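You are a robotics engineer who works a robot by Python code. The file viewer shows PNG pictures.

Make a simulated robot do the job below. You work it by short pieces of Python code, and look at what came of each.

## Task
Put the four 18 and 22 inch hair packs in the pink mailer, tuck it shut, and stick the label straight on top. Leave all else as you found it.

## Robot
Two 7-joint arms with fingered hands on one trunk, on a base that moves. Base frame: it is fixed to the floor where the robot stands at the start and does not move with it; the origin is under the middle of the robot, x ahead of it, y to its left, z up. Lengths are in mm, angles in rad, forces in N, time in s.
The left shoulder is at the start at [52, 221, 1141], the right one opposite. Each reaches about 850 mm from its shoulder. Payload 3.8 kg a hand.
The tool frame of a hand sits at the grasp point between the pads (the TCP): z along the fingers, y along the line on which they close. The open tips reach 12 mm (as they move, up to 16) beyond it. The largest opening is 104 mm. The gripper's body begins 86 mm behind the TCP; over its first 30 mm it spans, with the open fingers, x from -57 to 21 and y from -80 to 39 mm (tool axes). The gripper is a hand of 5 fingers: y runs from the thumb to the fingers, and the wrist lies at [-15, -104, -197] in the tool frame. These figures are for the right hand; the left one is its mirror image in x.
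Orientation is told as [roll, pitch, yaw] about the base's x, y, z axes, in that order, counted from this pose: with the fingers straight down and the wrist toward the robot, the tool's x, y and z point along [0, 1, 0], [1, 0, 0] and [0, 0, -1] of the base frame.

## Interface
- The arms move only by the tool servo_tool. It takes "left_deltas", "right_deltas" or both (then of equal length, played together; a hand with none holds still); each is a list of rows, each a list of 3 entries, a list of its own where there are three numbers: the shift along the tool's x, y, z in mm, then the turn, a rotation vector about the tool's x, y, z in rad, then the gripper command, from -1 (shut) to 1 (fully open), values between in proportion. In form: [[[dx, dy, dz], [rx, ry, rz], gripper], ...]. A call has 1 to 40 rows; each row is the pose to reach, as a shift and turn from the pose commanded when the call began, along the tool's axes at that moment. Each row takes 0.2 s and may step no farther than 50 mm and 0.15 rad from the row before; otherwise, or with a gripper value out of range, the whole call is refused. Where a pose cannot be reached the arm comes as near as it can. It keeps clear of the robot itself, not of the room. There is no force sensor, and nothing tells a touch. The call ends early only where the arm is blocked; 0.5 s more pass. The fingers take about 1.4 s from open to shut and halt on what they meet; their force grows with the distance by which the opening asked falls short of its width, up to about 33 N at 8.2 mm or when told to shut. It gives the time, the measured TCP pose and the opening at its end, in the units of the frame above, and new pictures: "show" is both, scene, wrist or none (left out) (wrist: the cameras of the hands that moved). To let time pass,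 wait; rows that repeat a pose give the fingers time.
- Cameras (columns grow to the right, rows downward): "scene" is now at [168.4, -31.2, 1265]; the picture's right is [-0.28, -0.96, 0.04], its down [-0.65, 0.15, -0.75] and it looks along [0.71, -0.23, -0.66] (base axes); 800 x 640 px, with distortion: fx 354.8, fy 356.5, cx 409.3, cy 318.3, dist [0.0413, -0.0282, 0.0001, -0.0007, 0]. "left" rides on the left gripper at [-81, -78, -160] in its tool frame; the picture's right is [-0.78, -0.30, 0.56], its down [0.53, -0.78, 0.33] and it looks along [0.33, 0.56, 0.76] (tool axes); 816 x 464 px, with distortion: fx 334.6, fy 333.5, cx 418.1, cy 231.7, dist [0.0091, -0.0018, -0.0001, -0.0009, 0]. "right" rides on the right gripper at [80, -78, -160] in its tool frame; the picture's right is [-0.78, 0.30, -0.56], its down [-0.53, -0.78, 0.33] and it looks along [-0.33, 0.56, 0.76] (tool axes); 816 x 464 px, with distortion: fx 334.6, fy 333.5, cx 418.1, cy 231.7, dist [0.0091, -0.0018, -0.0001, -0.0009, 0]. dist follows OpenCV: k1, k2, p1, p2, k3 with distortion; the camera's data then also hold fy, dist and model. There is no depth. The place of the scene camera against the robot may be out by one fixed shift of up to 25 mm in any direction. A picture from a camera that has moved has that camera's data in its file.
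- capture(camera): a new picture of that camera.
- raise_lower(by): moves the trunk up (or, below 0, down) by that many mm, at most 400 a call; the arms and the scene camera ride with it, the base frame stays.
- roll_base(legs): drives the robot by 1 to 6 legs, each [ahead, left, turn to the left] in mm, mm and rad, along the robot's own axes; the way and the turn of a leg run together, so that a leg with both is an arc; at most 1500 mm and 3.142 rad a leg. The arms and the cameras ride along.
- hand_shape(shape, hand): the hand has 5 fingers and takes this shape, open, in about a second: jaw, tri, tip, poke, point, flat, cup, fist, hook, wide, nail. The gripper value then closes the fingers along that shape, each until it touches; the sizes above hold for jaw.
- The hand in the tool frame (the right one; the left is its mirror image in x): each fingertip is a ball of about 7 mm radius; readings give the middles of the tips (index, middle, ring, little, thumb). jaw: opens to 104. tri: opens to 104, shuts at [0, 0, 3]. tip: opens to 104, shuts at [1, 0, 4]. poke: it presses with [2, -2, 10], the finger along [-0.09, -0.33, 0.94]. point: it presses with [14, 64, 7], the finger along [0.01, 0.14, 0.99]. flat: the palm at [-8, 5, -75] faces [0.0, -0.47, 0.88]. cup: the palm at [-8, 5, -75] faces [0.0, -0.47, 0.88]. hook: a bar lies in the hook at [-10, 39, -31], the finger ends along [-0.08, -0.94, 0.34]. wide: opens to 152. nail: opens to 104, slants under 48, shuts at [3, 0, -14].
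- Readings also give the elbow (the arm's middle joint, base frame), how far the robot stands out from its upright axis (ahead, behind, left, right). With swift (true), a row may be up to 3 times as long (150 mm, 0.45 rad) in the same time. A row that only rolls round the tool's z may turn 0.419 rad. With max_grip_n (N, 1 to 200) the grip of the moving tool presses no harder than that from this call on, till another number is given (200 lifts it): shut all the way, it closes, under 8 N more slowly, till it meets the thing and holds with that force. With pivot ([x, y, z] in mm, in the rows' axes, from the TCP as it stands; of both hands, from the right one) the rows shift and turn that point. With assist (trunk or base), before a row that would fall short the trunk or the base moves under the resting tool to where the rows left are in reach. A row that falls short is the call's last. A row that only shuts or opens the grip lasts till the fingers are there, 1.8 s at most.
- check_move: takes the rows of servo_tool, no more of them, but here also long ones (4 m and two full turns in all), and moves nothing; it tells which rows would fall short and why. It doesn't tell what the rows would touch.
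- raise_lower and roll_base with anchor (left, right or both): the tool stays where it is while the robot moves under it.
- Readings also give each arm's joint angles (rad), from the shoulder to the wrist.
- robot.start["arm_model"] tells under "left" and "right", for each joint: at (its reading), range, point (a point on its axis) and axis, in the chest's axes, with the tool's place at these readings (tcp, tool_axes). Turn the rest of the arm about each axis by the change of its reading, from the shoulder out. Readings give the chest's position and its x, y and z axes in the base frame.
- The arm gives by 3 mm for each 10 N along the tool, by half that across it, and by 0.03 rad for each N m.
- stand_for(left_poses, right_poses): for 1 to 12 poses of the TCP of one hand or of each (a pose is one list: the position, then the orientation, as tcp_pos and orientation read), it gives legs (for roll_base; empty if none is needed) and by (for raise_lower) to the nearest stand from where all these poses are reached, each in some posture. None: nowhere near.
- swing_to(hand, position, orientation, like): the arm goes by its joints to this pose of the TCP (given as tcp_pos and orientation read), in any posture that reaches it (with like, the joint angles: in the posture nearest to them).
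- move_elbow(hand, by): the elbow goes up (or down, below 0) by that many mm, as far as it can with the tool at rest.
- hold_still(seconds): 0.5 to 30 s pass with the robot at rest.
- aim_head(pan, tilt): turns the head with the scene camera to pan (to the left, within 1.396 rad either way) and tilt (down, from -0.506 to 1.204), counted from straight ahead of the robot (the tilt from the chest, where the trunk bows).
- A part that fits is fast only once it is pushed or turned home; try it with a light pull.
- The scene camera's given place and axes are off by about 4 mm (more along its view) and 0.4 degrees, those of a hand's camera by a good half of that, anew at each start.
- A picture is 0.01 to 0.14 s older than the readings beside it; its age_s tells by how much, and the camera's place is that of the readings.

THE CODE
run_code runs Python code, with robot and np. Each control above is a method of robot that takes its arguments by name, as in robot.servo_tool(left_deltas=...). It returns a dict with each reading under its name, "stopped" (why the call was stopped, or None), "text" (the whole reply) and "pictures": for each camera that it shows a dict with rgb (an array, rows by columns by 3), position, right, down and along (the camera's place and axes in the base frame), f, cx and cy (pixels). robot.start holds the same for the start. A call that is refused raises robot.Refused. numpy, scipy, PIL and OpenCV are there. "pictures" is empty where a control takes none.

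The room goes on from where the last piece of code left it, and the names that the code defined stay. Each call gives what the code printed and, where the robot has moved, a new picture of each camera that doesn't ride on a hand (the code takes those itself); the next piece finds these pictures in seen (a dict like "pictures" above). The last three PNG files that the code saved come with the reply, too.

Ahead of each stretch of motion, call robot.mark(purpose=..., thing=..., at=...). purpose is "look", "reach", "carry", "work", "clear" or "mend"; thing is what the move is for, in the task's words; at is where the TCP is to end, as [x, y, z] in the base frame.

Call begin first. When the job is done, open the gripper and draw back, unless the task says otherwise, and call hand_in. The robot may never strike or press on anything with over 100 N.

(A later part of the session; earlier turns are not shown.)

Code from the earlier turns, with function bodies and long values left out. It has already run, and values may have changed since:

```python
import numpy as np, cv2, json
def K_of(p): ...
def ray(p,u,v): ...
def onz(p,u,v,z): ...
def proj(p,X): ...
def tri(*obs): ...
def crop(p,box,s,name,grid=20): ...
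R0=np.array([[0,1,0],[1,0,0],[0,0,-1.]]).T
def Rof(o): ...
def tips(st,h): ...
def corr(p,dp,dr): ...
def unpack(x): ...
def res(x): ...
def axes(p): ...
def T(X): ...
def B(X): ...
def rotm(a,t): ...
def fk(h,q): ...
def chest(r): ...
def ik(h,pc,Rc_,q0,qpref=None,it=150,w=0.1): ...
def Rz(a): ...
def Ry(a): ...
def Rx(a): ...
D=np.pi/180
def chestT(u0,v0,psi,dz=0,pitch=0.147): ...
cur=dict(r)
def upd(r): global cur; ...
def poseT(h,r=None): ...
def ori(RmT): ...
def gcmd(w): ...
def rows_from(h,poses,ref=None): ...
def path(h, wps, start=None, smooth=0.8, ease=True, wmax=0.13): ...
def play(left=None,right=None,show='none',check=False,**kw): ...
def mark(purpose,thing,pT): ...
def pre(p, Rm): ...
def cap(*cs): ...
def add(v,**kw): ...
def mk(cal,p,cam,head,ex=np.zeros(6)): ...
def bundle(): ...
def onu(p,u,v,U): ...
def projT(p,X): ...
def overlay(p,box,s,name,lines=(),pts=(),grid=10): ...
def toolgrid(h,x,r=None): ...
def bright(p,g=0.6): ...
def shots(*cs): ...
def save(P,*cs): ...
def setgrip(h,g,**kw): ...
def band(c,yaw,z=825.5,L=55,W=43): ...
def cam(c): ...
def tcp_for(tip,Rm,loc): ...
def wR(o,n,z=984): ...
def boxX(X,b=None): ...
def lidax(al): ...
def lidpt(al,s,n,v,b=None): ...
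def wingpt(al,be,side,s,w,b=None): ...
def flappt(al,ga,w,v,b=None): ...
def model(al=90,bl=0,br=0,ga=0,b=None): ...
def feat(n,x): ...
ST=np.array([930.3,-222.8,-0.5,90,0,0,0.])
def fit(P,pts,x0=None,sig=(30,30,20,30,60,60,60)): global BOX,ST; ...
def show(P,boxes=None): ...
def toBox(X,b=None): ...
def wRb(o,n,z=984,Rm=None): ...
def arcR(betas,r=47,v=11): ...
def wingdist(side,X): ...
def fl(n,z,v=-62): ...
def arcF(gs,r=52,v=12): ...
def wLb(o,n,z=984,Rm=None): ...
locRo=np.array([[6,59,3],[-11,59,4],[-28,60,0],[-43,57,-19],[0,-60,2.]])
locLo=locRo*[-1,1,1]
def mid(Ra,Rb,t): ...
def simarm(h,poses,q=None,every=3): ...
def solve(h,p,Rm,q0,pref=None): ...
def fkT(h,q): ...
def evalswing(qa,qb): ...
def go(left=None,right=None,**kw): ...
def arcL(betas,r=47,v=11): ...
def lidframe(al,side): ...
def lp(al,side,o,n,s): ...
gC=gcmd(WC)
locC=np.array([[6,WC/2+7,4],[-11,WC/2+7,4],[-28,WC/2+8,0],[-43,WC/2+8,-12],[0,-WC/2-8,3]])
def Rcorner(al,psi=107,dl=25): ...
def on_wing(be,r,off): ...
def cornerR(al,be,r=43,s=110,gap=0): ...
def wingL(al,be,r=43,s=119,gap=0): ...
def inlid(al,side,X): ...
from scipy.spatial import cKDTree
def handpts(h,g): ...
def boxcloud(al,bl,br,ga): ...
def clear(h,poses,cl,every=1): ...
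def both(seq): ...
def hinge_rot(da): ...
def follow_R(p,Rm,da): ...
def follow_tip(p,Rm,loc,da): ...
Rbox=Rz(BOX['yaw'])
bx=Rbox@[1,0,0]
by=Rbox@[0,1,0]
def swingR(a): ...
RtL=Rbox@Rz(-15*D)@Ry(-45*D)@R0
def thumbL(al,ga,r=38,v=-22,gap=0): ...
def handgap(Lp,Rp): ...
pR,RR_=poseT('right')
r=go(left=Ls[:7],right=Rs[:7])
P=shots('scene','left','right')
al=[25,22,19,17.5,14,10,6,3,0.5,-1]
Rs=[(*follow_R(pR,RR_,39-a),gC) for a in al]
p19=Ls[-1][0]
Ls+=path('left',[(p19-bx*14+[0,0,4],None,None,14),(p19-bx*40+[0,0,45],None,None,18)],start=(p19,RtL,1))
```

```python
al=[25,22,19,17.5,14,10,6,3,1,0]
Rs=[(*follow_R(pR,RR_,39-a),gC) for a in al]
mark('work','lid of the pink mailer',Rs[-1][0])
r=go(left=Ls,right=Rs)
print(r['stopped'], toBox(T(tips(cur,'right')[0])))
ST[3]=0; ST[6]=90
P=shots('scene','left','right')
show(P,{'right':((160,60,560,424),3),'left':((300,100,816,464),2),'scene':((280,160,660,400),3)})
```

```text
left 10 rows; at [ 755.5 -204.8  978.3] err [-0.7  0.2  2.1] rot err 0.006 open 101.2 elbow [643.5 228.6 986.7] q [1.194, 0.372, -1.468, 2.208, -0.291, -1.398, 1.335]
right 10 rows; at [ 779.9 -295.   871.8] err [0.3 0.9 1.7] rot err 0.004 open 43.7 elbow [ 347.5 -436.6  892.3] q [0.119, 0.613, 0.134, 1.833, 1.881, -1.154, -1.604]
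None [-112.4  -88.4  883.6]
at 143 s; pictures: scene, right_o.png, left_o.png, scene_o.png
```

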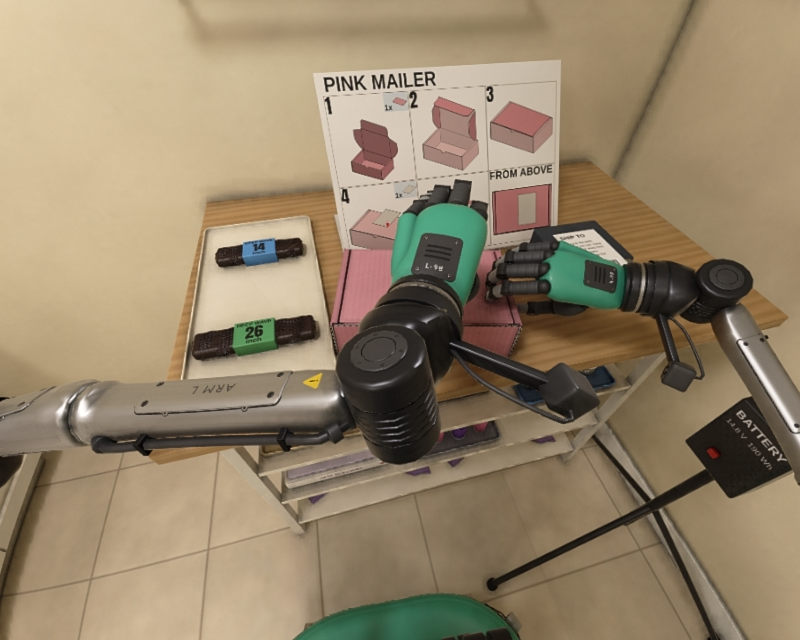

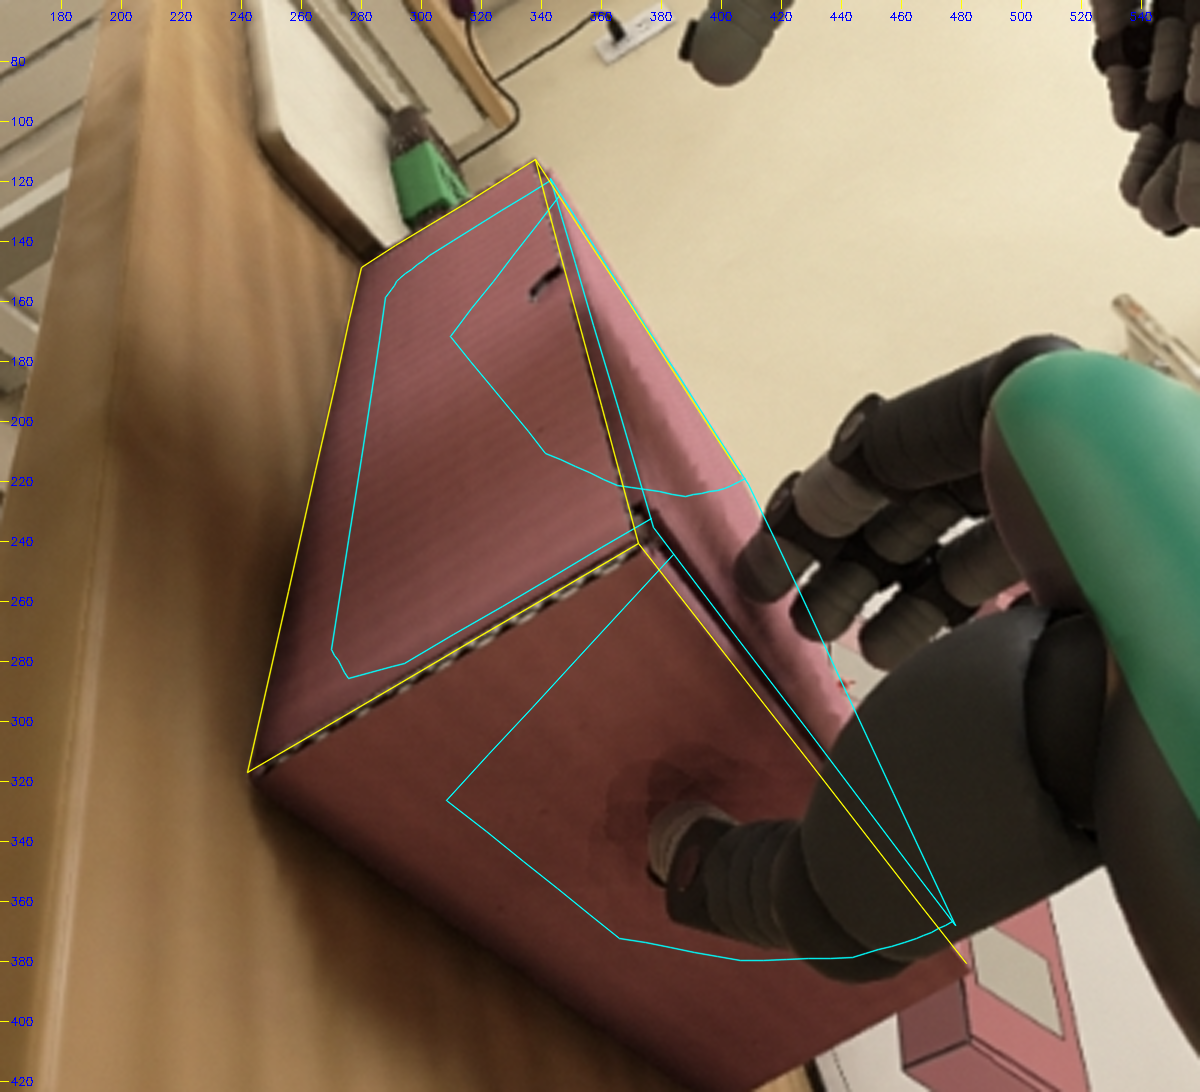

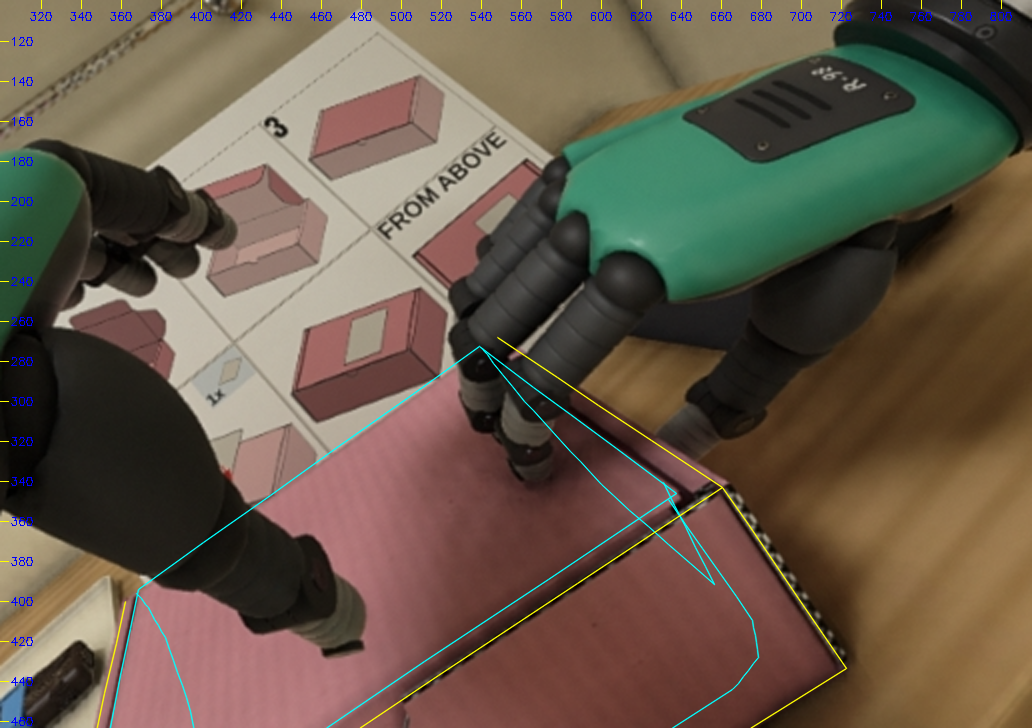

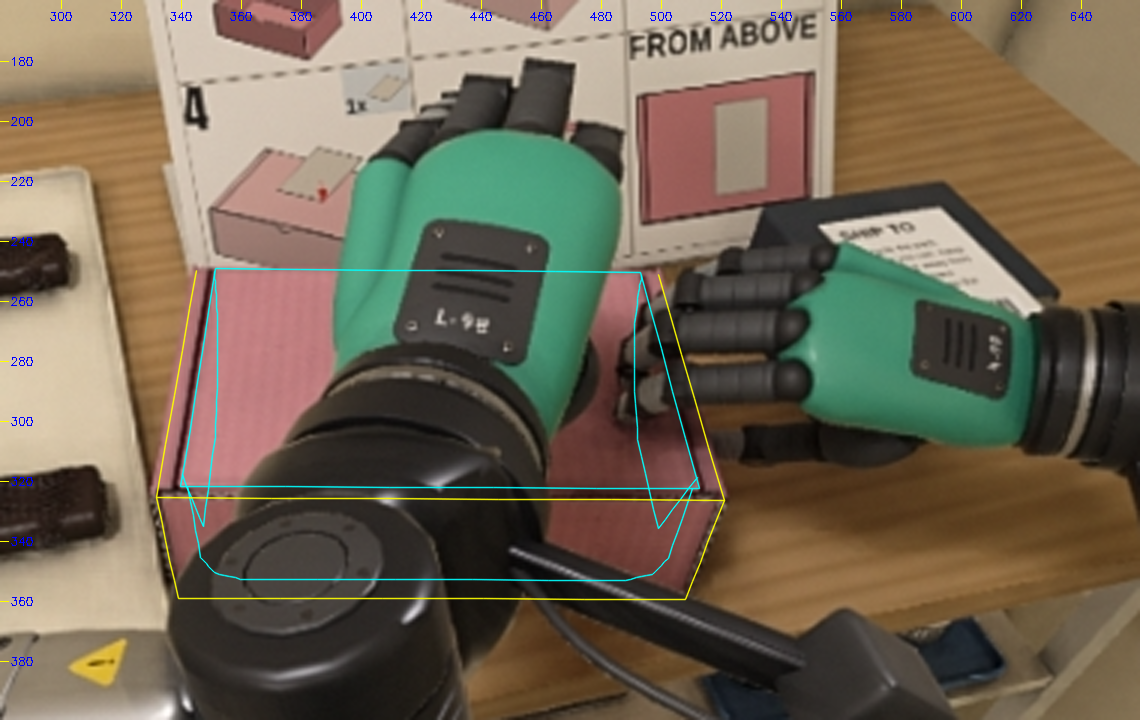

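```python
crop(P['right'],(320,100,460,340),5,'rc.png',grid=20)
crop(P['left'],(480,260,740,464),4,'lc.png',grid=20)
print(locLo,locRo,locC)
```

```text
[[ -6.  59.   3.]
 [ 11.  59.   4.]
 [ 28.  60.   0.]
 [ 43.  57. -19.]
 [ -0. -60.   2.]] [[  6.  59.   3.]
 [-11.  59.   4.]
 [-28.  60.   0.]
 [-43.  57. -19.]
 [  0. -60.   2.]] [[  6.   28.5   4. ]
 [-11.   28.5   4. ]
 [-28.   29.5   0. ]
 [-43.   29.5 -12. ]
 [  0.  -29.5   3. ]]
at 143 s; pictures: rc.png, lc.png
```

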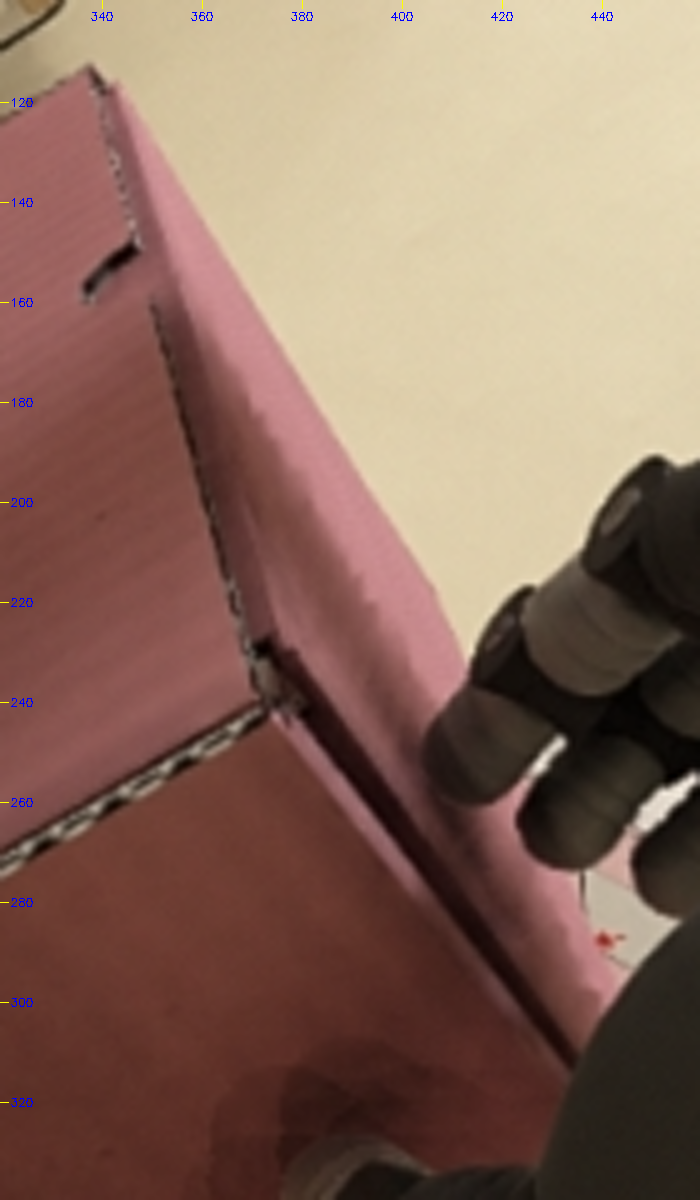

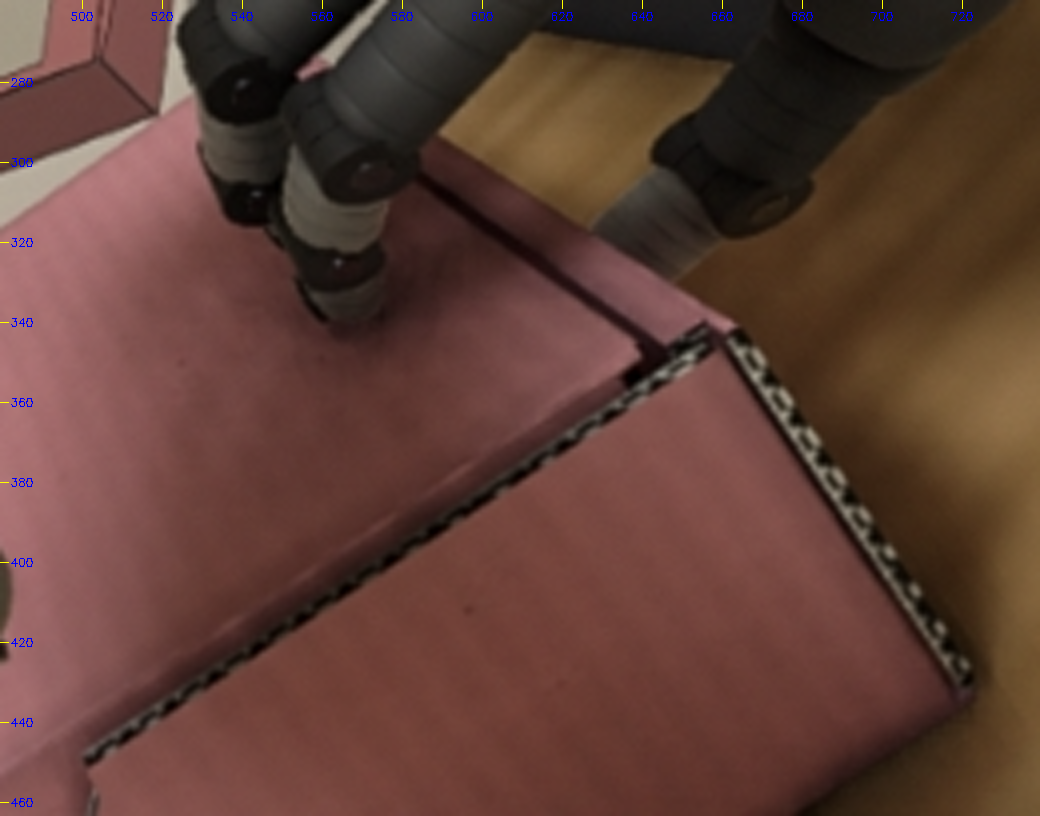

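```python
cp,cR=chest(cur)
print(R0, Rbox, bx, by)
qR=np.array(cur['right_joint angles']); qL=np.array(cur['left_joint angles'])
for th in (12,18,25,32):
    Rp=Ry(-(90-th)*D)@R0
    print(th,Rp.round(2).tolist())
    for p,Rm in (((745,-472,885),Rp),((796,-472,876),Rp),(boxX([-125,-12,900]),Rbox@Rp)):
        print('  ',np.round(p),solve('right',np.array(p,float),Rm,qR))
```

```text
[[ 0.  1.  0.]
 [ 1.  0.  0.]
 [ 0.  0. -1.]] [[ 1.   0.2  0. ]
 [-0.2  1.  -0. ]
 [-0.   0.   1. ]] [ 1.  -0.2  0. ] [0.2 1.  0. ]
12 [[0.0, 0.21, 0.98], [1.0, 0.0, 0.0], [0.0, 0.98, -0.21]]
   [ 745 -472  885] (array([-0.1, -0. ,  0.6,  1.8,  2.3, -0.8, -2. ]), np.float64(1.6726436473144948e-08), np.float64(7.480870949510355e-11), array([ 289.3, -263.3,  841.8]), array([ 530.3, -487. ,  823.9]))
   [ 796 -472  876] (array([ 0. , -0. ,  0.6,  1.7,  2.2, -0.8, -2. ]), np.float64(9.132112812747735e-09), np.float64(4.101016511951993e-11), array([ 330.1, -275.2,  837. ]), array([ 581.3, -487. ,  814.9]))
   [ 788. -192.  900.] (array([-0.4, -0.4, -0.1,  2. ,  2.6, -0.6, -3. ]), np.float64(26.304368642360274), np.float64(0.17574943627500222), array([ 237.9, -142.4,  885.1]), array([ 558. , -185. ,  820.5]))
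18 [[0.0, 0.31, 0.95], [1.0, 0.0, 0.0], [0.0, 0.95, -0.31]]
   [ 745 -472  885] (array([-0.2,  0. ,  0.6,  1.9,  2.2, -0.7, -1.8]), np.float64(1.1703910148892144e-08), np.float64(5.983217282535046e-11), array([ 272.9, -275.3,  845.7]), array([ 525.1, -487. ,  846.7]))
   [ 796 -472  876] (array([-0. ,  0. ,  0.6,  1.8,  2.1, -0.7, -1.9]), np.float64(8.712528878495683e-06), np.float64(3.302450510702244e-08), array([ 314. , -287.6,  839. ]), array([ 576.1, -487. ,  837.7]))
   [ 788. -192.  900.] (array([-0.4, -0.4, -0.2,  2.1,  2.5, -0.4, -3. ]), np.float64(28.70485919551731), np.float64(0.17183040767038837), array([ 228.7, -140.1,  890.5]), array([ 552.1, -178.9,  841.8]))
25 [[0.0, 0.42, 0.91], [1.0, 0.0, 0.0], [0.0, 0.91, -0.42]]
   [ 745 -472  885] (array([-0.2,  0.1,  0.6,  2. ,  2. , -0.6, -1.6]), np.float64(1.0305760003293373e-08), np.float64(5.878872028126833e-11), array([ 252.3, -299.2,  853.8]), array([ 522.1, -487. ,  873.7]))
   [ 796 -472  876] (array([-0.1,  0.1,  0.5,  1.9,  2. , -0.5, -1.6]), np.float64(3.5989139566230133e-06), np.float64(1.706504422283095e-08), array([ 293.8, -313.6,  845.3]), array([ 573.1, -487. ,  864.8]))
   [ 788. -192.  900.] (array([-0.3, -0.2, -0.3,  2.2,  1. ,  0.3, -1.4]), np.float64(1.5155910247673528e-06), np.float64(8.900710456003908e-09), array([ 240.5, -182.8,  867.9]), array([ 567.7, -153. ,  888.8]))
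32 [[0.0, 0.53, 0.85], [1.0, 0.0, 0.0], [0.0, 0.85, -0.53]]
   [ 745 -472  885] (array([-0.3,  0.2,  0.5,  2.1,  1.8, -0.4, -1.3]), np.float64(1.562705353804483e-07), np.float64(9.0821623063564e-10), array([ 230.7, -337.4,  870. ]), array([ 522.4, -487. ,  901. ]))
   [ 796 -472  876] (array([-0.2,  0.3,  0.4,  1.9,  1.8, -0.4, -1.3]), np.float64(5.360765729249155e-07), np.float64(3.2313685289007295e-09), array([ 272.5, -356.8,  861.3]), array([ 573.4, -487. ,  892. ]))
   [ 788. -192.  900.] (array([-0.5, -0.4, -0.3,  2.2,  0.6,  0. , -1.2]), np.float64(22.033190114955094), np.float64(0.1665579363913748), array([ 226.1, -136.5,  893.7]), array([ 554.1, -164.2,  898.2]))
at 143 s; pictures: none, as the robot has not moved
```

```python
am=robot.start['arm_model']['right']
print({k:(v if k!='joints' else None) for k,v in am.items()} if isinstance(am,dict) else am)
p0,Rm0=poseT('right')
def testpath(th,yaw=0,zpl=915):
    Rp=Ry(-(90-th)*D)@R0@Ry(yaw*D)
    W=[(p0+[-10,-15,35],Rm0,gC),(np.array([735,-400,910.]),mid(Rm0,Rp,.6),gC),(np.array([745,-472,885.]),Rp,gC),(np.array([796,-472,876.]),Rp,gC),(np.array([796,-472,950.]),Rp,gC),
       (boxX([-125,-12,960]),Rbox@Rp,gC),(boxX([-125,-12,zpl]),Rbox@Rp,gC),(boxX([-175,-12,zpl]),Rbox@Rp,gC)]
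    return W
for th in (15,20,25,30,35):
    print(th,play(right=testpath(th),check=True).split('\n')[:-1])
```

```text
{'at': [0.27663, 2.55953, -0.99152, 2.25741, 0.83758, 0.2056, 1.2254], 'range': [[-1.15192, 2.96706], [-0.40143, 2.56563], [-2.56563, 2.56563], [0.03491, 2.51327], [-2.86234, 2.86234], [-2.00713, 2.00713], [-3.00197, 3.00197]], 'point': [[39.7, -152.0, 0.2], [39.7, -221.0, 0.3], [19.7, -269.1, 70.7], [-7.6, -402.2, 226.3], [67.5, -448.0, 161.9], [212.3, -490.9, -2.2], [251.5, -490.9, -40.8]], 'axis': [[0.0, -1.0, 0.0001], [-0.9619, 0.0, -0.2733], [-0.2283, -0.5497, 0.8036], [0.7228, 0.4573, 0.5181], [0.6491, -0.1923, -0.736], [0.6598, -0.3391, 0.6706], [0.7127, -0.0002, -0.7014]], 'slides': [False, False, False, False, False, False, False], 'tcp': [344.6, -475.9, -182.0], 'tool_axes': [[0.0005, 1.0, 0.0003], [0.9891, -0.0006, 0.1471], [0.1471, 0.0002, -0.9891]]}
15 ["right hand would fall short: row 6, 7, 8 (row 6: the arm would meet the robot's body; short by 140.0 mm and 0.122 rad; another posture of the arm reaches the last pose; with assist the robot looks for a place from which the rows are in reach)"]
20 ['every row is in reach']
25 ['every row is in reach']
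30 ['every row is in reach']
35 ['every row is in reach']
at 143 s; pictures: scene
```

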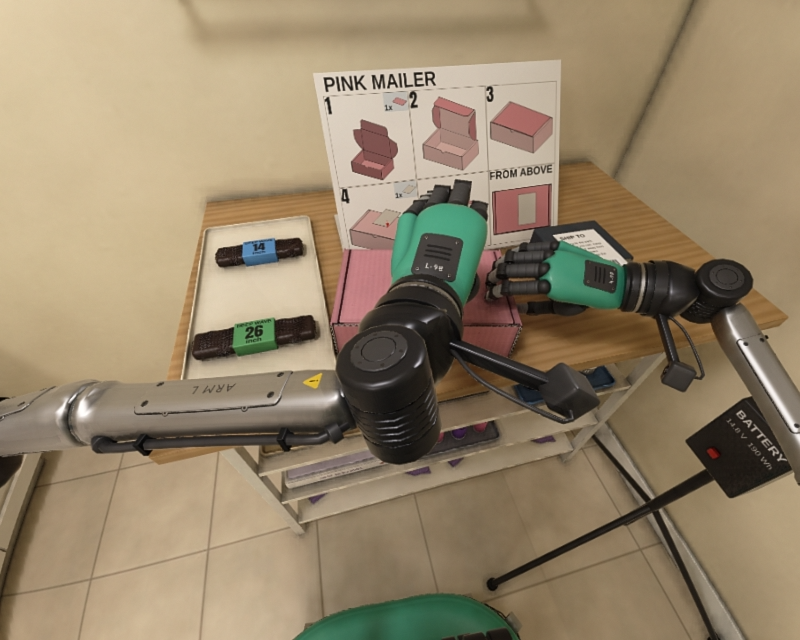

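```python
def Rpin(th): return Ry(-(90-th)*D)@R0
for yw in (-90,-75,-60):
    RpL=Rbox@Rz(yw*D)@R0
    W=[(boxX([-75,95,990]),RpL,gC),(boxX([-30,-12,920]),RpL,gC),(boxX([-30,-12,884]),RpL,gC),(boxX([-125,-12,884]),RpL,gC)]
    print(yw,play(left=W,check=True).split('\n')[:-1], solve('left',W[2][0],RpL,qL))
cl=boxcloud(0,90,90,90); cl={k:cl[k] for k in('lid','walls')}
cl['disp']=cKDTree(np.array([(u,v,z) for u in np.arange(800,935,6) for v in np.arange(-535,-405,6) for z in (805,820,835,850,865,877)]+[(u,v,877) for u in (784,790,796) for v in np.arange(-510,-432,5)]))
cl['table']=cKDTree(np.array([(u,v,800.5) for u in np.arange(696,900,5) for v in np.arange(-700,-100,5)]))
cl['pole']=cKDTree(np.array([(546,-673,z) for z in np.arange(500,1400,10)]+[(567+a,-610+b,790) for a in(-50,0,50) for b in(-50,0,50)]))
g30=gcmd(32)
Rp=Rpin(20)
Rs=path('right',[(p0+[-4,-6,22],Rm0,None,12),(np.array([752,-345,915.]),mid(Rm0,Rp,.25),None,26),(np.array([738,-430,903.]),mid(Rm0,Rp,.8),g30,30),(np.array([750,-472,885.]),Rp,g30,22)])
clear('right',Rs,cl); simarm('right',Rs)
```

```text
-90 ['every row is in reach'] (array([ 1.7, -0. , -1.6,  0.7,  2.2, -1.2, -1.1]), np.float64(1.1437155715120211e-07), np.float64(2.741197885592116e-10), array([ 676.1,  103.5, 1108.9]), array([ 919.5, -116.5, 1081.3]))
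-75 ['every row is in reach'] (array([ 1.7,  0.1, -1.6,  1. ,  2. , -1. , -0.7]), np.float64(6.735352514393877e-07), np.float64(1.660557114304533e-09), array([ 683.4,  142.9, 1109.3]), array([ 892.9, -109.6, 1081.3]))
-60 ['every row is in reach'] (array([ 1.6,  0.2, -1.6,  1.1,  1.7, -0.9, -0.3]), np.float64(1.718211116506463e-06), np.float64(4.83252815667253e-09), array([ 684.6,  164.4, 1103.6]), array([ 865.4, -109.9, 1081.3]))
0 {'lid': 3, 'walls': 5, 'disp': 60, 'table': 45, 'pole': 135}
1 {'lid': 13, 'walls': 8, 'disp': 67, 'table': 55, 'pole': 142}
2 {'lid': 24, 'walls': 17, 'disp': 66, 'table': 65, 'pole': 142}
3 {'lid': 36, 'walls': 36, 'disp': 65, 'table': 73, 'pole': 131}
4 {'lid': 52, 'walls': 49, 'disp': 61, 'table': 79, 'pole': 122}
5 {'lid': 65, 'walls': 60, 'disp': 57, 'table': 79, 'pole': 108}
6 {'lid': 79, 'walls': 72, 'disp': 54, 'table': 76, 'pole': 93}
7 {'lid': 94, 'walls': 87, 'disp': 47, 'table': 74, 'pole': 82}
8 {'lid': 111, 'walls': 103, 'disp': 43, 'table': 71, 'pole': 71}
9 {'lid': 128, 'walls': 119, 'disp': 41, 'table': 66, 'pole': 62}
10 {'lid': 145, 'walls': 135, 'disp': 37, 'table': 58, 'pole': 52}
11 {'lid': 160, 'walls': 150, 'disp': 31, 'table': 51, 'pole': 44}
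12 {'lid': 165, 'walls': 156, 'disp': 27, 'table': 48, 'pole': 41}
0 [0.12, 0.62, 0.14, 1.84, 1.88, -1.16, -1.6] 0.0 elbow [ 348. -437.  893.] wrist [ 669. -474.  954.]
3 [-0.02, 0.59, 0.31, 1.94, 1.93, -1.09, -1.55] 0.0 elbow [ 314. -431.  891.] wrist [ 628. -493.  966.]
6 [-0.19, 0.37, 0.5, 2.02, 1.99, -0.94, -1.6] 0.0 elbow [ 264. -373.  870.] wrist [ 561. -503.  928.]
9 [-0.23, 0.13, 0.59, 2.03, 2.04, -0.78, -1.67] 0.0 elbow [ 254. -307.  854.] wrist [ 525. -491.  886.]
12 [-0.15, 0.0, 0.62, 1.94, 2.08, -0.69, -1.75] 0.0 elbow [ 277. -275.  845.] wrist [ 529. -487.  854.]
at 143 s; pictures: scene
```

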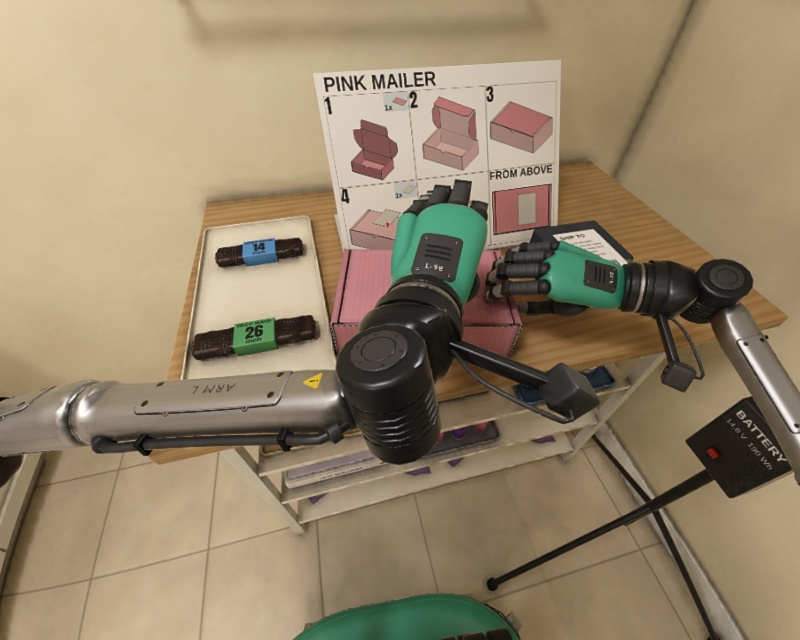

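```python
RpL=Rbox@Rz(-85*D)@R0
pl0,Rl0=poseT('left')
g40=gcmd(36)
Ls=path('left',[(boxX([-120,25,995]),mid(Rl0,RpL,.45),0.4,25),(boxX([-60,85,975]),RpL,g40,25)])
print(len(Ls),handgap(Ls,Rs)); clear('left',Ls,{k:cl[k] for k in('lid','walls')},every=3)
mark('reach','label',Rs[-1][0])
r=go(left=Ls,right=Rs)
print(r['stopped'])
P=shots('scene','left','right')
save(P,'left','right')
```

```text
13 [74, 71, 76, 96, 121, 148, 175, 200, 225, 251, 278, 302, 311]
0 {'lid': 61, 'walls': 60}
3 {'lid': 74, 'walls': 75}
6 {'lid': 89, 'walls': 94}
9 {'lid': 89, 'walls': 92}
12 {'lid': 87, 'walls': 88}
left 13 rows; at [ 874.1 -113.   974.6] err [ 0.  -0.1 -0.4] rot err 0.004 open 37.0 elbow [ 681.2  226.9 1130.5] q [1.71, 0.38, -1.408, 1.194, 1.972, -1.265, -0.853]
right 13 rows; at [ 750.1 -471.9  882.6] err [ 0.1  0.1 -2.4] rot err 0.006 open 33.4 elbow [ 257.  -293.9  852.2] q [-0.209, 0.079, 0.572, 1.948, 2.201, -0.623, -1.815]
None
at 146 s; pictures: scene, left.png, right.png
```

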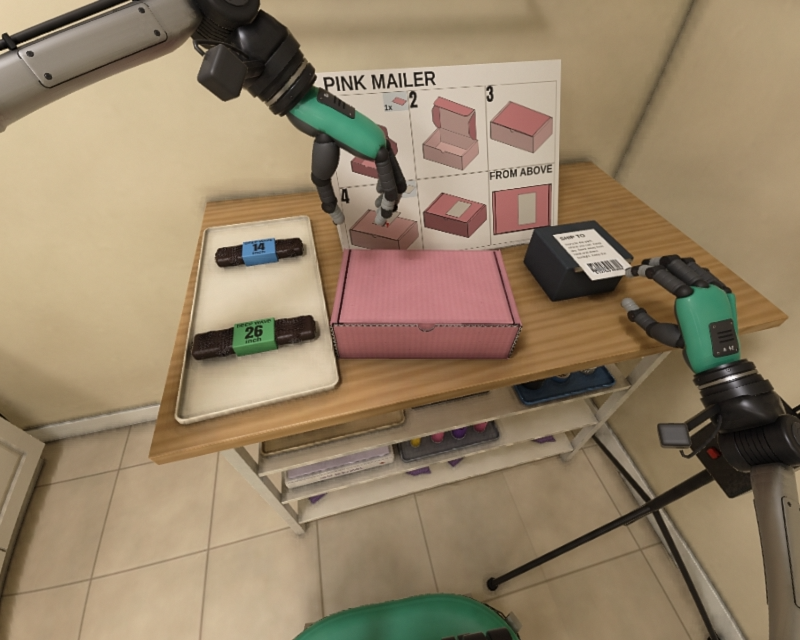

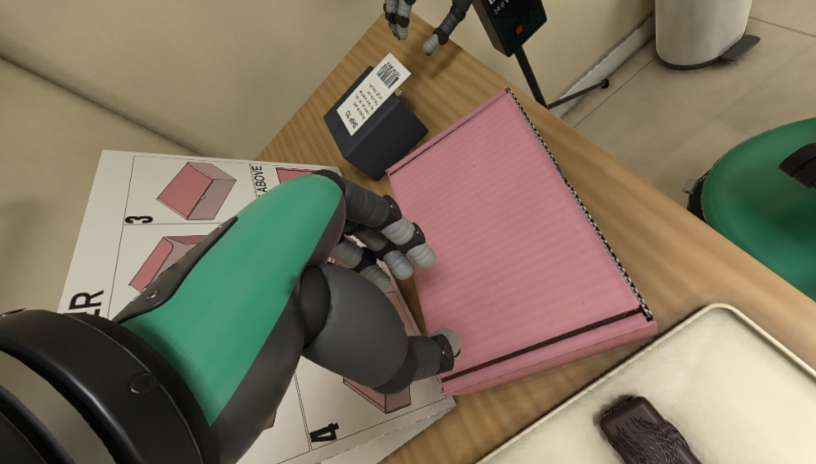

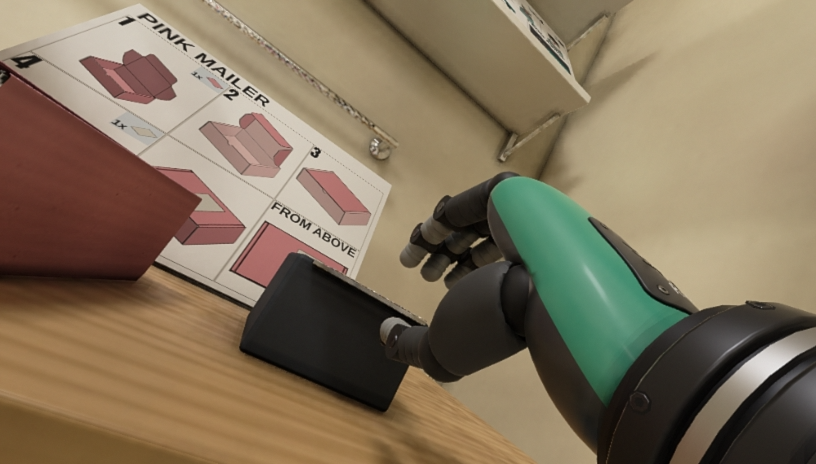

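```python
crop(P['scene'],(515,205,665,315),7,'sc.png',grid=10)
crop(P['left'],(315,35,445,185),7,'lc.png',grid=10)
import copy
pr=dict(P['right']); pr['rgb']=np.clip(255*(pr['rgb']/255.)**0.55,0,255).astype(np.uint8)
crop(pr,(230,235,450,420),5,'rc.png',grid=10)
```

```text
at 146 s; pictures: sc.png, lc.png, rc.png
```

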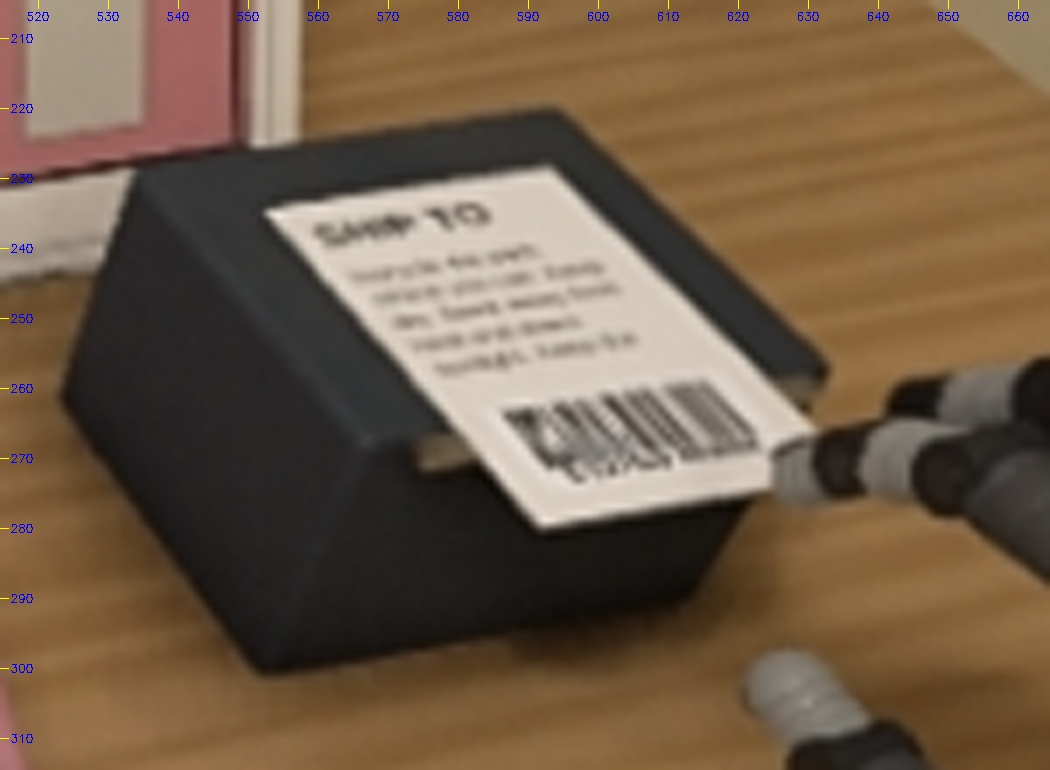

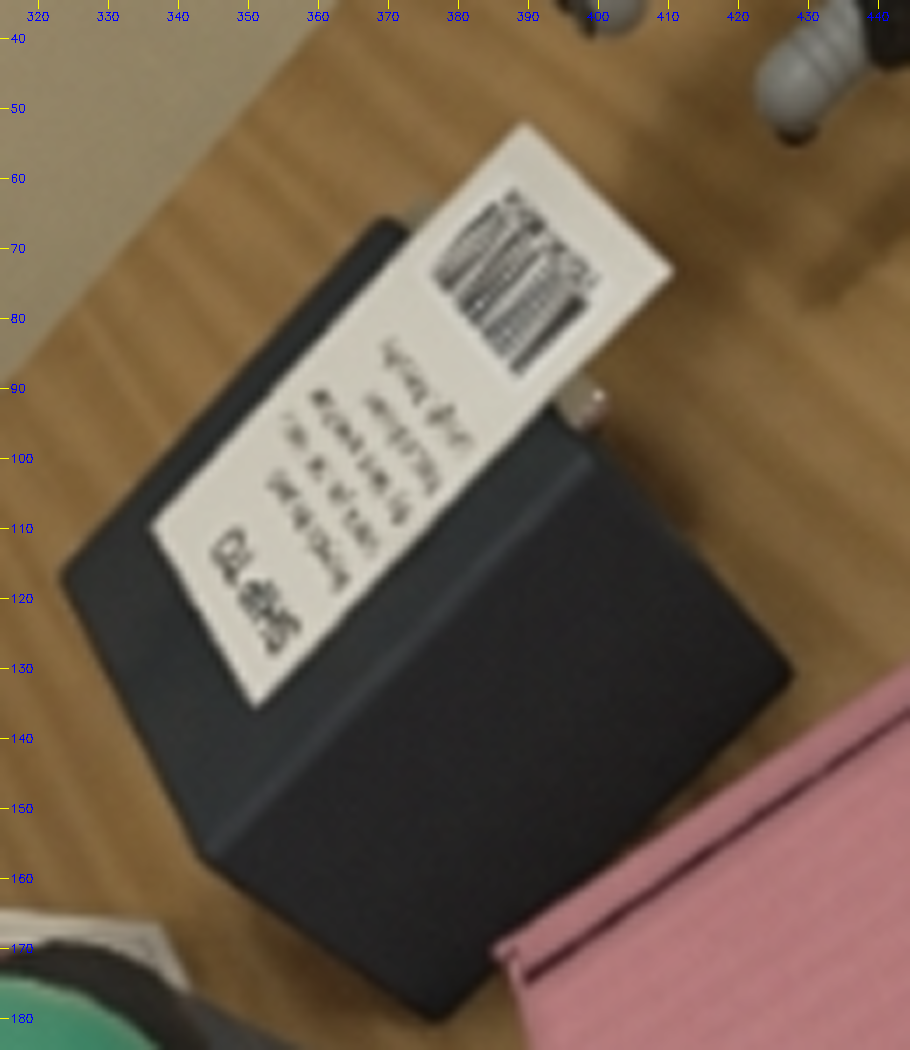

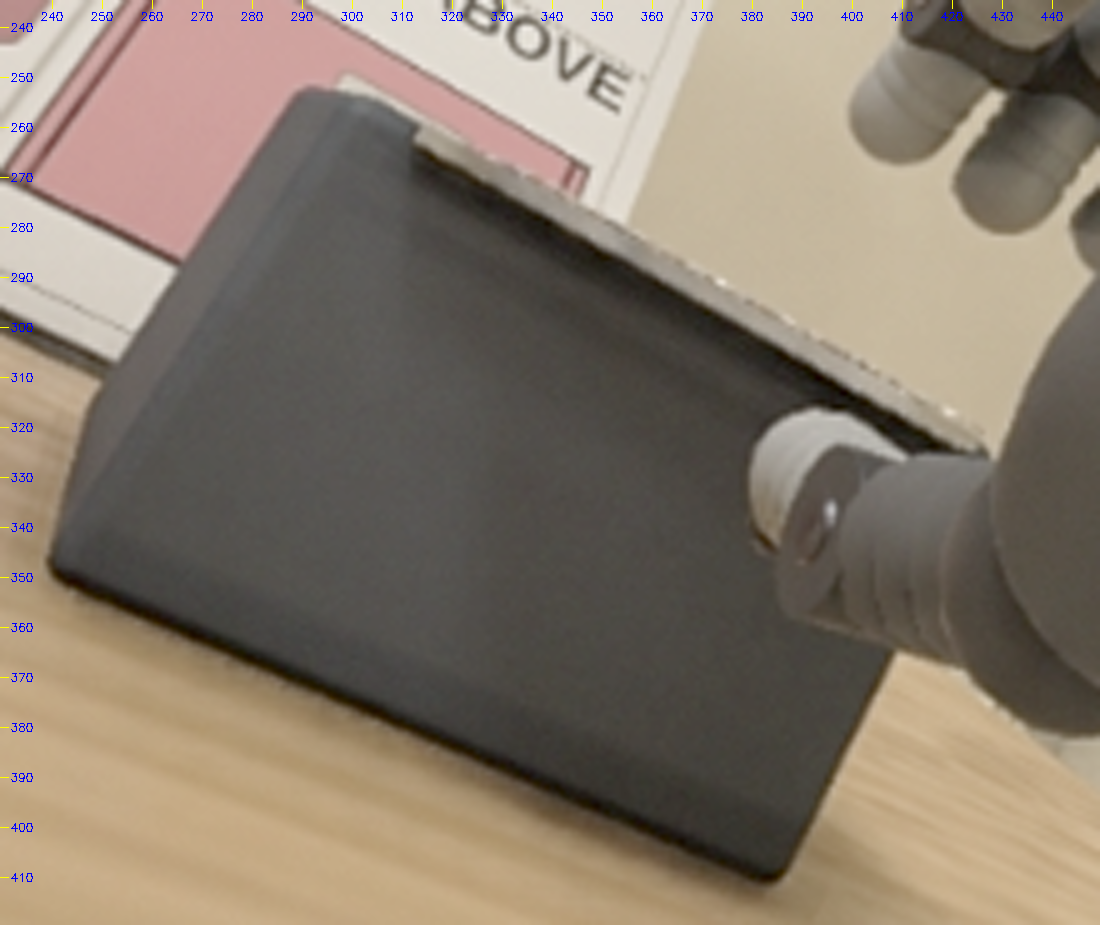

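```python
print('right cam',T(P['right']['position']))
F={'NL':[('scene',591.7,280.2),('left',410.8,73.2)],'FL':[('scene',552.2,234.6),('left',351,135.8)],'FR':[('scene',593.4,228.2),('left',336,109.6)],
   'barL':[('scene',574.3,269.5),('left',400,93),('right',313,261)],'botFL':[('scene',552,301),('left',428,131),('right',239.5,348.5)],'botFR':[('scene',613.5,290),('right',385,411.5)]}
for k,o in F.items():
    print(k,tri(*[(P[c],u,v) for c,u,v in o]))
```

```text
right cam [ 568.4 -391.2  865. ]
NL (array([ 605.8, -662.8,  874.5]), [0.11765981621138114, 0.11765981621137916])
FL (array([ 714.4, -699. ,  876. ]), [0.38568068210586764, 0.38568068210572576])
FR (array([ 689.6, -773.1,  876. ]), [0.7167352479995954, 0.7167352479997671])
barL (array([ 635.3, -661. ,  873.7]), [0.7670033682429113, 0.71283930063832, 0.3316389201623495])
botFL (array([ 644.4, -655. ,  802.1]), [0.34661301209195927, 0.3383399637829419, 0.06854338223950589])
botFR (array([ 606.5, -766.2,  802.2]), [0.2744486804281366, 0.27444868042813664])
at 146 s; pictures: none, as the robot has not moved
```

```python
for k,o in F.items():
    print(k,T(tri(*[(P[c],u,v) for c,u,v in o])[0]).round(1))
for k,(c,u,v) in {'NR':('left',389.3,51.8),'NL':('left',410.8,73.2),'FL':('left',351,135.8),'FR':('left',336,109.6),'sNL':('scene',591.7,280.2),'sFL':('scene',552.2,234.6),'sFR':('scene',593.4,228.2)}.items():
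    print(k,T(onz(P[c],u,v,875.5)).round(1))
print([T(x).round(1) for x in tips(cur,'right')])
crop(P['scene'],(320,235,540,370),5,'sc.png',grid=10)
crop(P['left'],(370,70,680,410),3,'lc.png',grid=20)
crop(P['scene'],(485,175,565,245),12,'card.png',grid=10)
```

```text
NL [ 786.2 -433.8  874.5]
FL [ 900.7 -433.4  876. ]
FR [ 900.8 -511.5  876. ]
barL [ 813.6 -422.7  873.7]
botFL [ 820.2 -414.1  802.1]
botFR [ 819.9 -531.7  802.2]
NR [ 786.4 -508.5  875.5]
NL [ 786.2 -432.   875.5]
FL [ 900.6 -433.5  875.5]
FR [ 900.6 -510.9  875.5]
sNL [ 785.4 -432.9  875.5]
sFL [ 901.8 -434.4  875.5]
sFR [ 902.4 -513.2  875.5]
[array([ 761.8, -466. ,  902.9]), array([ 762.3, -482.6,  902.8]), array([ 758.2, -500.2,  905.8]), array([ 748.4, -515.2,  911. ]), array([ 744.9, -472.4,  858.8])]
at 146 s; pictures: sc.png, lc.png, card.png
```

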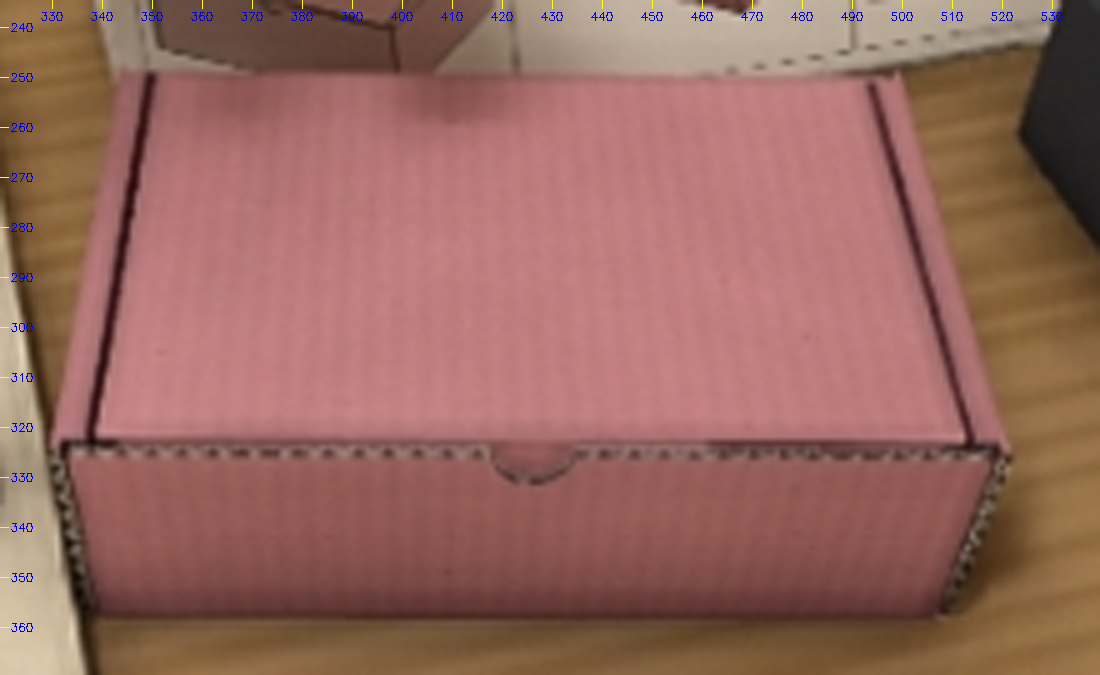

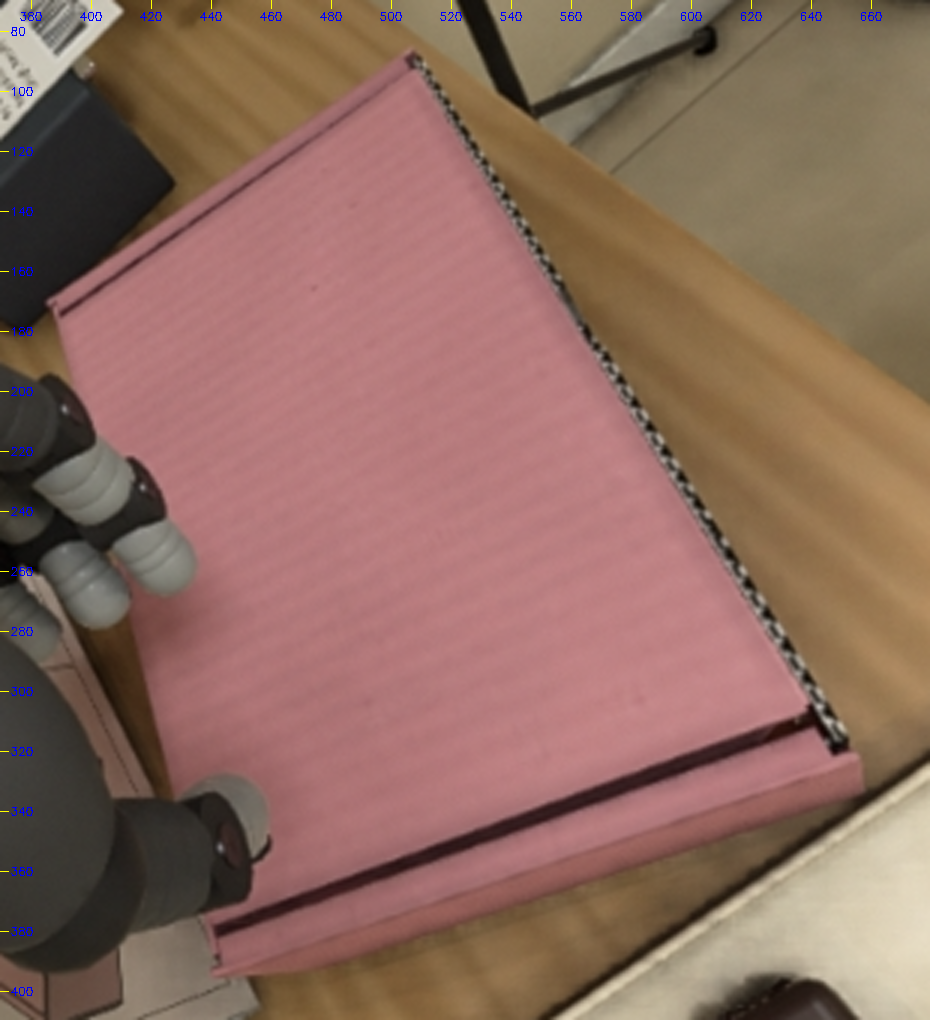

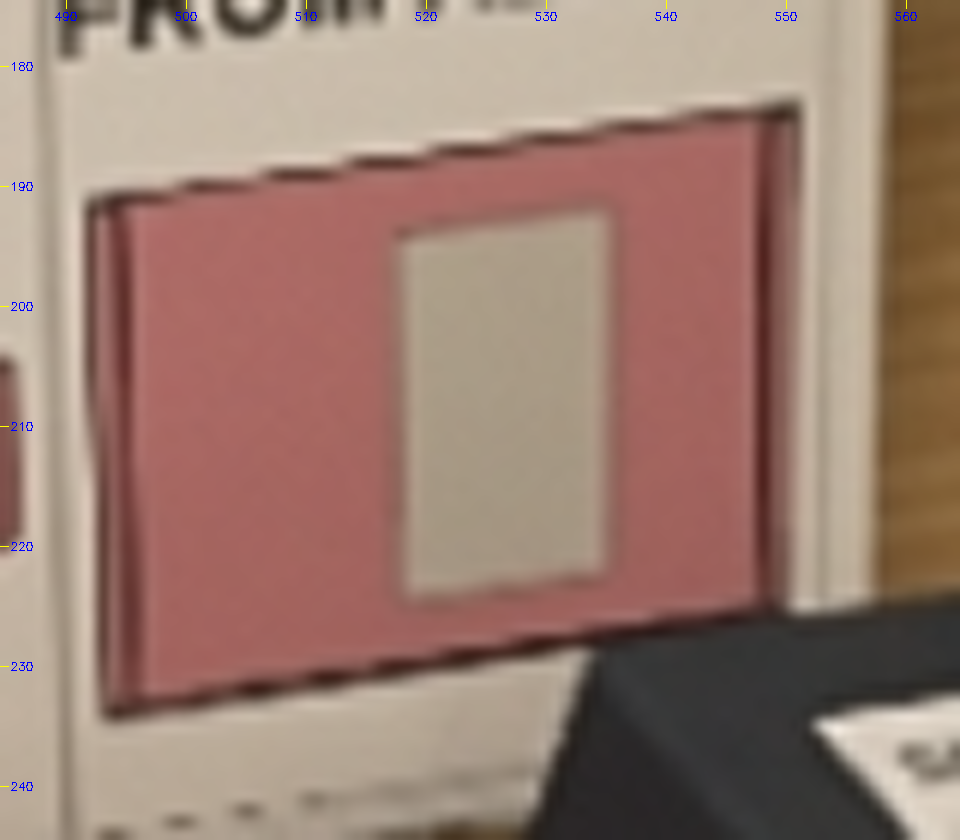

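```python
print(poseT('right')[0])
LF={'lidFL':[('scene',338.7,322.3),('left',638.5,305.5)],'lidFR':[('scene',512.8,322.8),('left',508,93.5)],'lidBL':[('scene',350.5,249.3),('left',440.5,378)],'lidBR':[('scene',493.2,250.7),('left',389.5,175.7)]}
for k,o in LF.items():
    X,e=tri(*[(P[c],u,v) for c,u,v in o]); print(k,T(X).round(1),toBox(T(X)).round(1),np.round(e,1),[toBox(T(onz(P[c],u,v,877))).round(1) for c,u,v in o])
```

```text
[ 750.1 -471.9  882.6]
lidFL [788.3 -63.3 877.2] [-155.1  112.7  877.2] [1. 1.] [array([-155.4,  113.6,  877. ]), array([-154.8,  111.8,  877. ])]
lidFR [ 734.9 -282.5  876.7] [-154.7 -112.9  876.7] [0.1 0.1] [array([-154.9, -112.8,  877. ]), array([-154.7, -112.5,  877. ])]
lidBL [936.6 -99.6 877.1] [ -2.5 112.9 877.1] [0.5 0.5] [array([ -2.8, 113.3, 877. ]), array([ -2.1, 112.4, 877. ])]
lidBR [ 884.  -319.8  875.3] [  -1.  -113.6  875.3] [0.2 0.2] [array([  -3., -113.,  877.]), array([  -2.1, -111.6,  877. ])]
at 146 s; pictures: none, as the robot has not moved
```

```python
pin=np.array([795,-471.5,877.3])
Rs=path('right',[(np.array([772,-471.7,878.3]),Rp,gcmd(29),16),(pin,Rp,gcmd(24),12)])
mark('reach','label',pin)
r=go(right=Rs)
print(r['stopped'],[T(x).round(1).tolist() for x in tips(cur,'right')])
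P=shots('scene','left','right')
crop(P['scene'],(515,205,695,345),6,'sc.png',grid=10)
crop(P['left'],(315,5,465,155),6,'lc.png',grid=10)
pr=dict(P['right']); pr['rgb']=np.clip(255*(pr['rgb']/255.)**0.6,0,255).astype(np.uint8)
crop(pr,(230,200,490,420),4,'rc.png',grid=10)
```

```text
right 5 rows; at [ 795.4 -473.2  876.2] err [ 0.4 -1.7 -1.1] rot err 0.005 open 24.4 elbow [ 295.8 -306.7  845.1] q [-0.077, 0.113, 0.511, 1.827, 2.178, -0.592, -1.848]
None [[804.9, -466.9, 891.7], [806.3, -484.3, 893.0], [803.0, -499.7, 895.1], [792.2, -515.5, 901.1], [791.1, -473.2, 858.9]]
at 148 s; pictures: scene, sc.png, lc.png, rc.png
```

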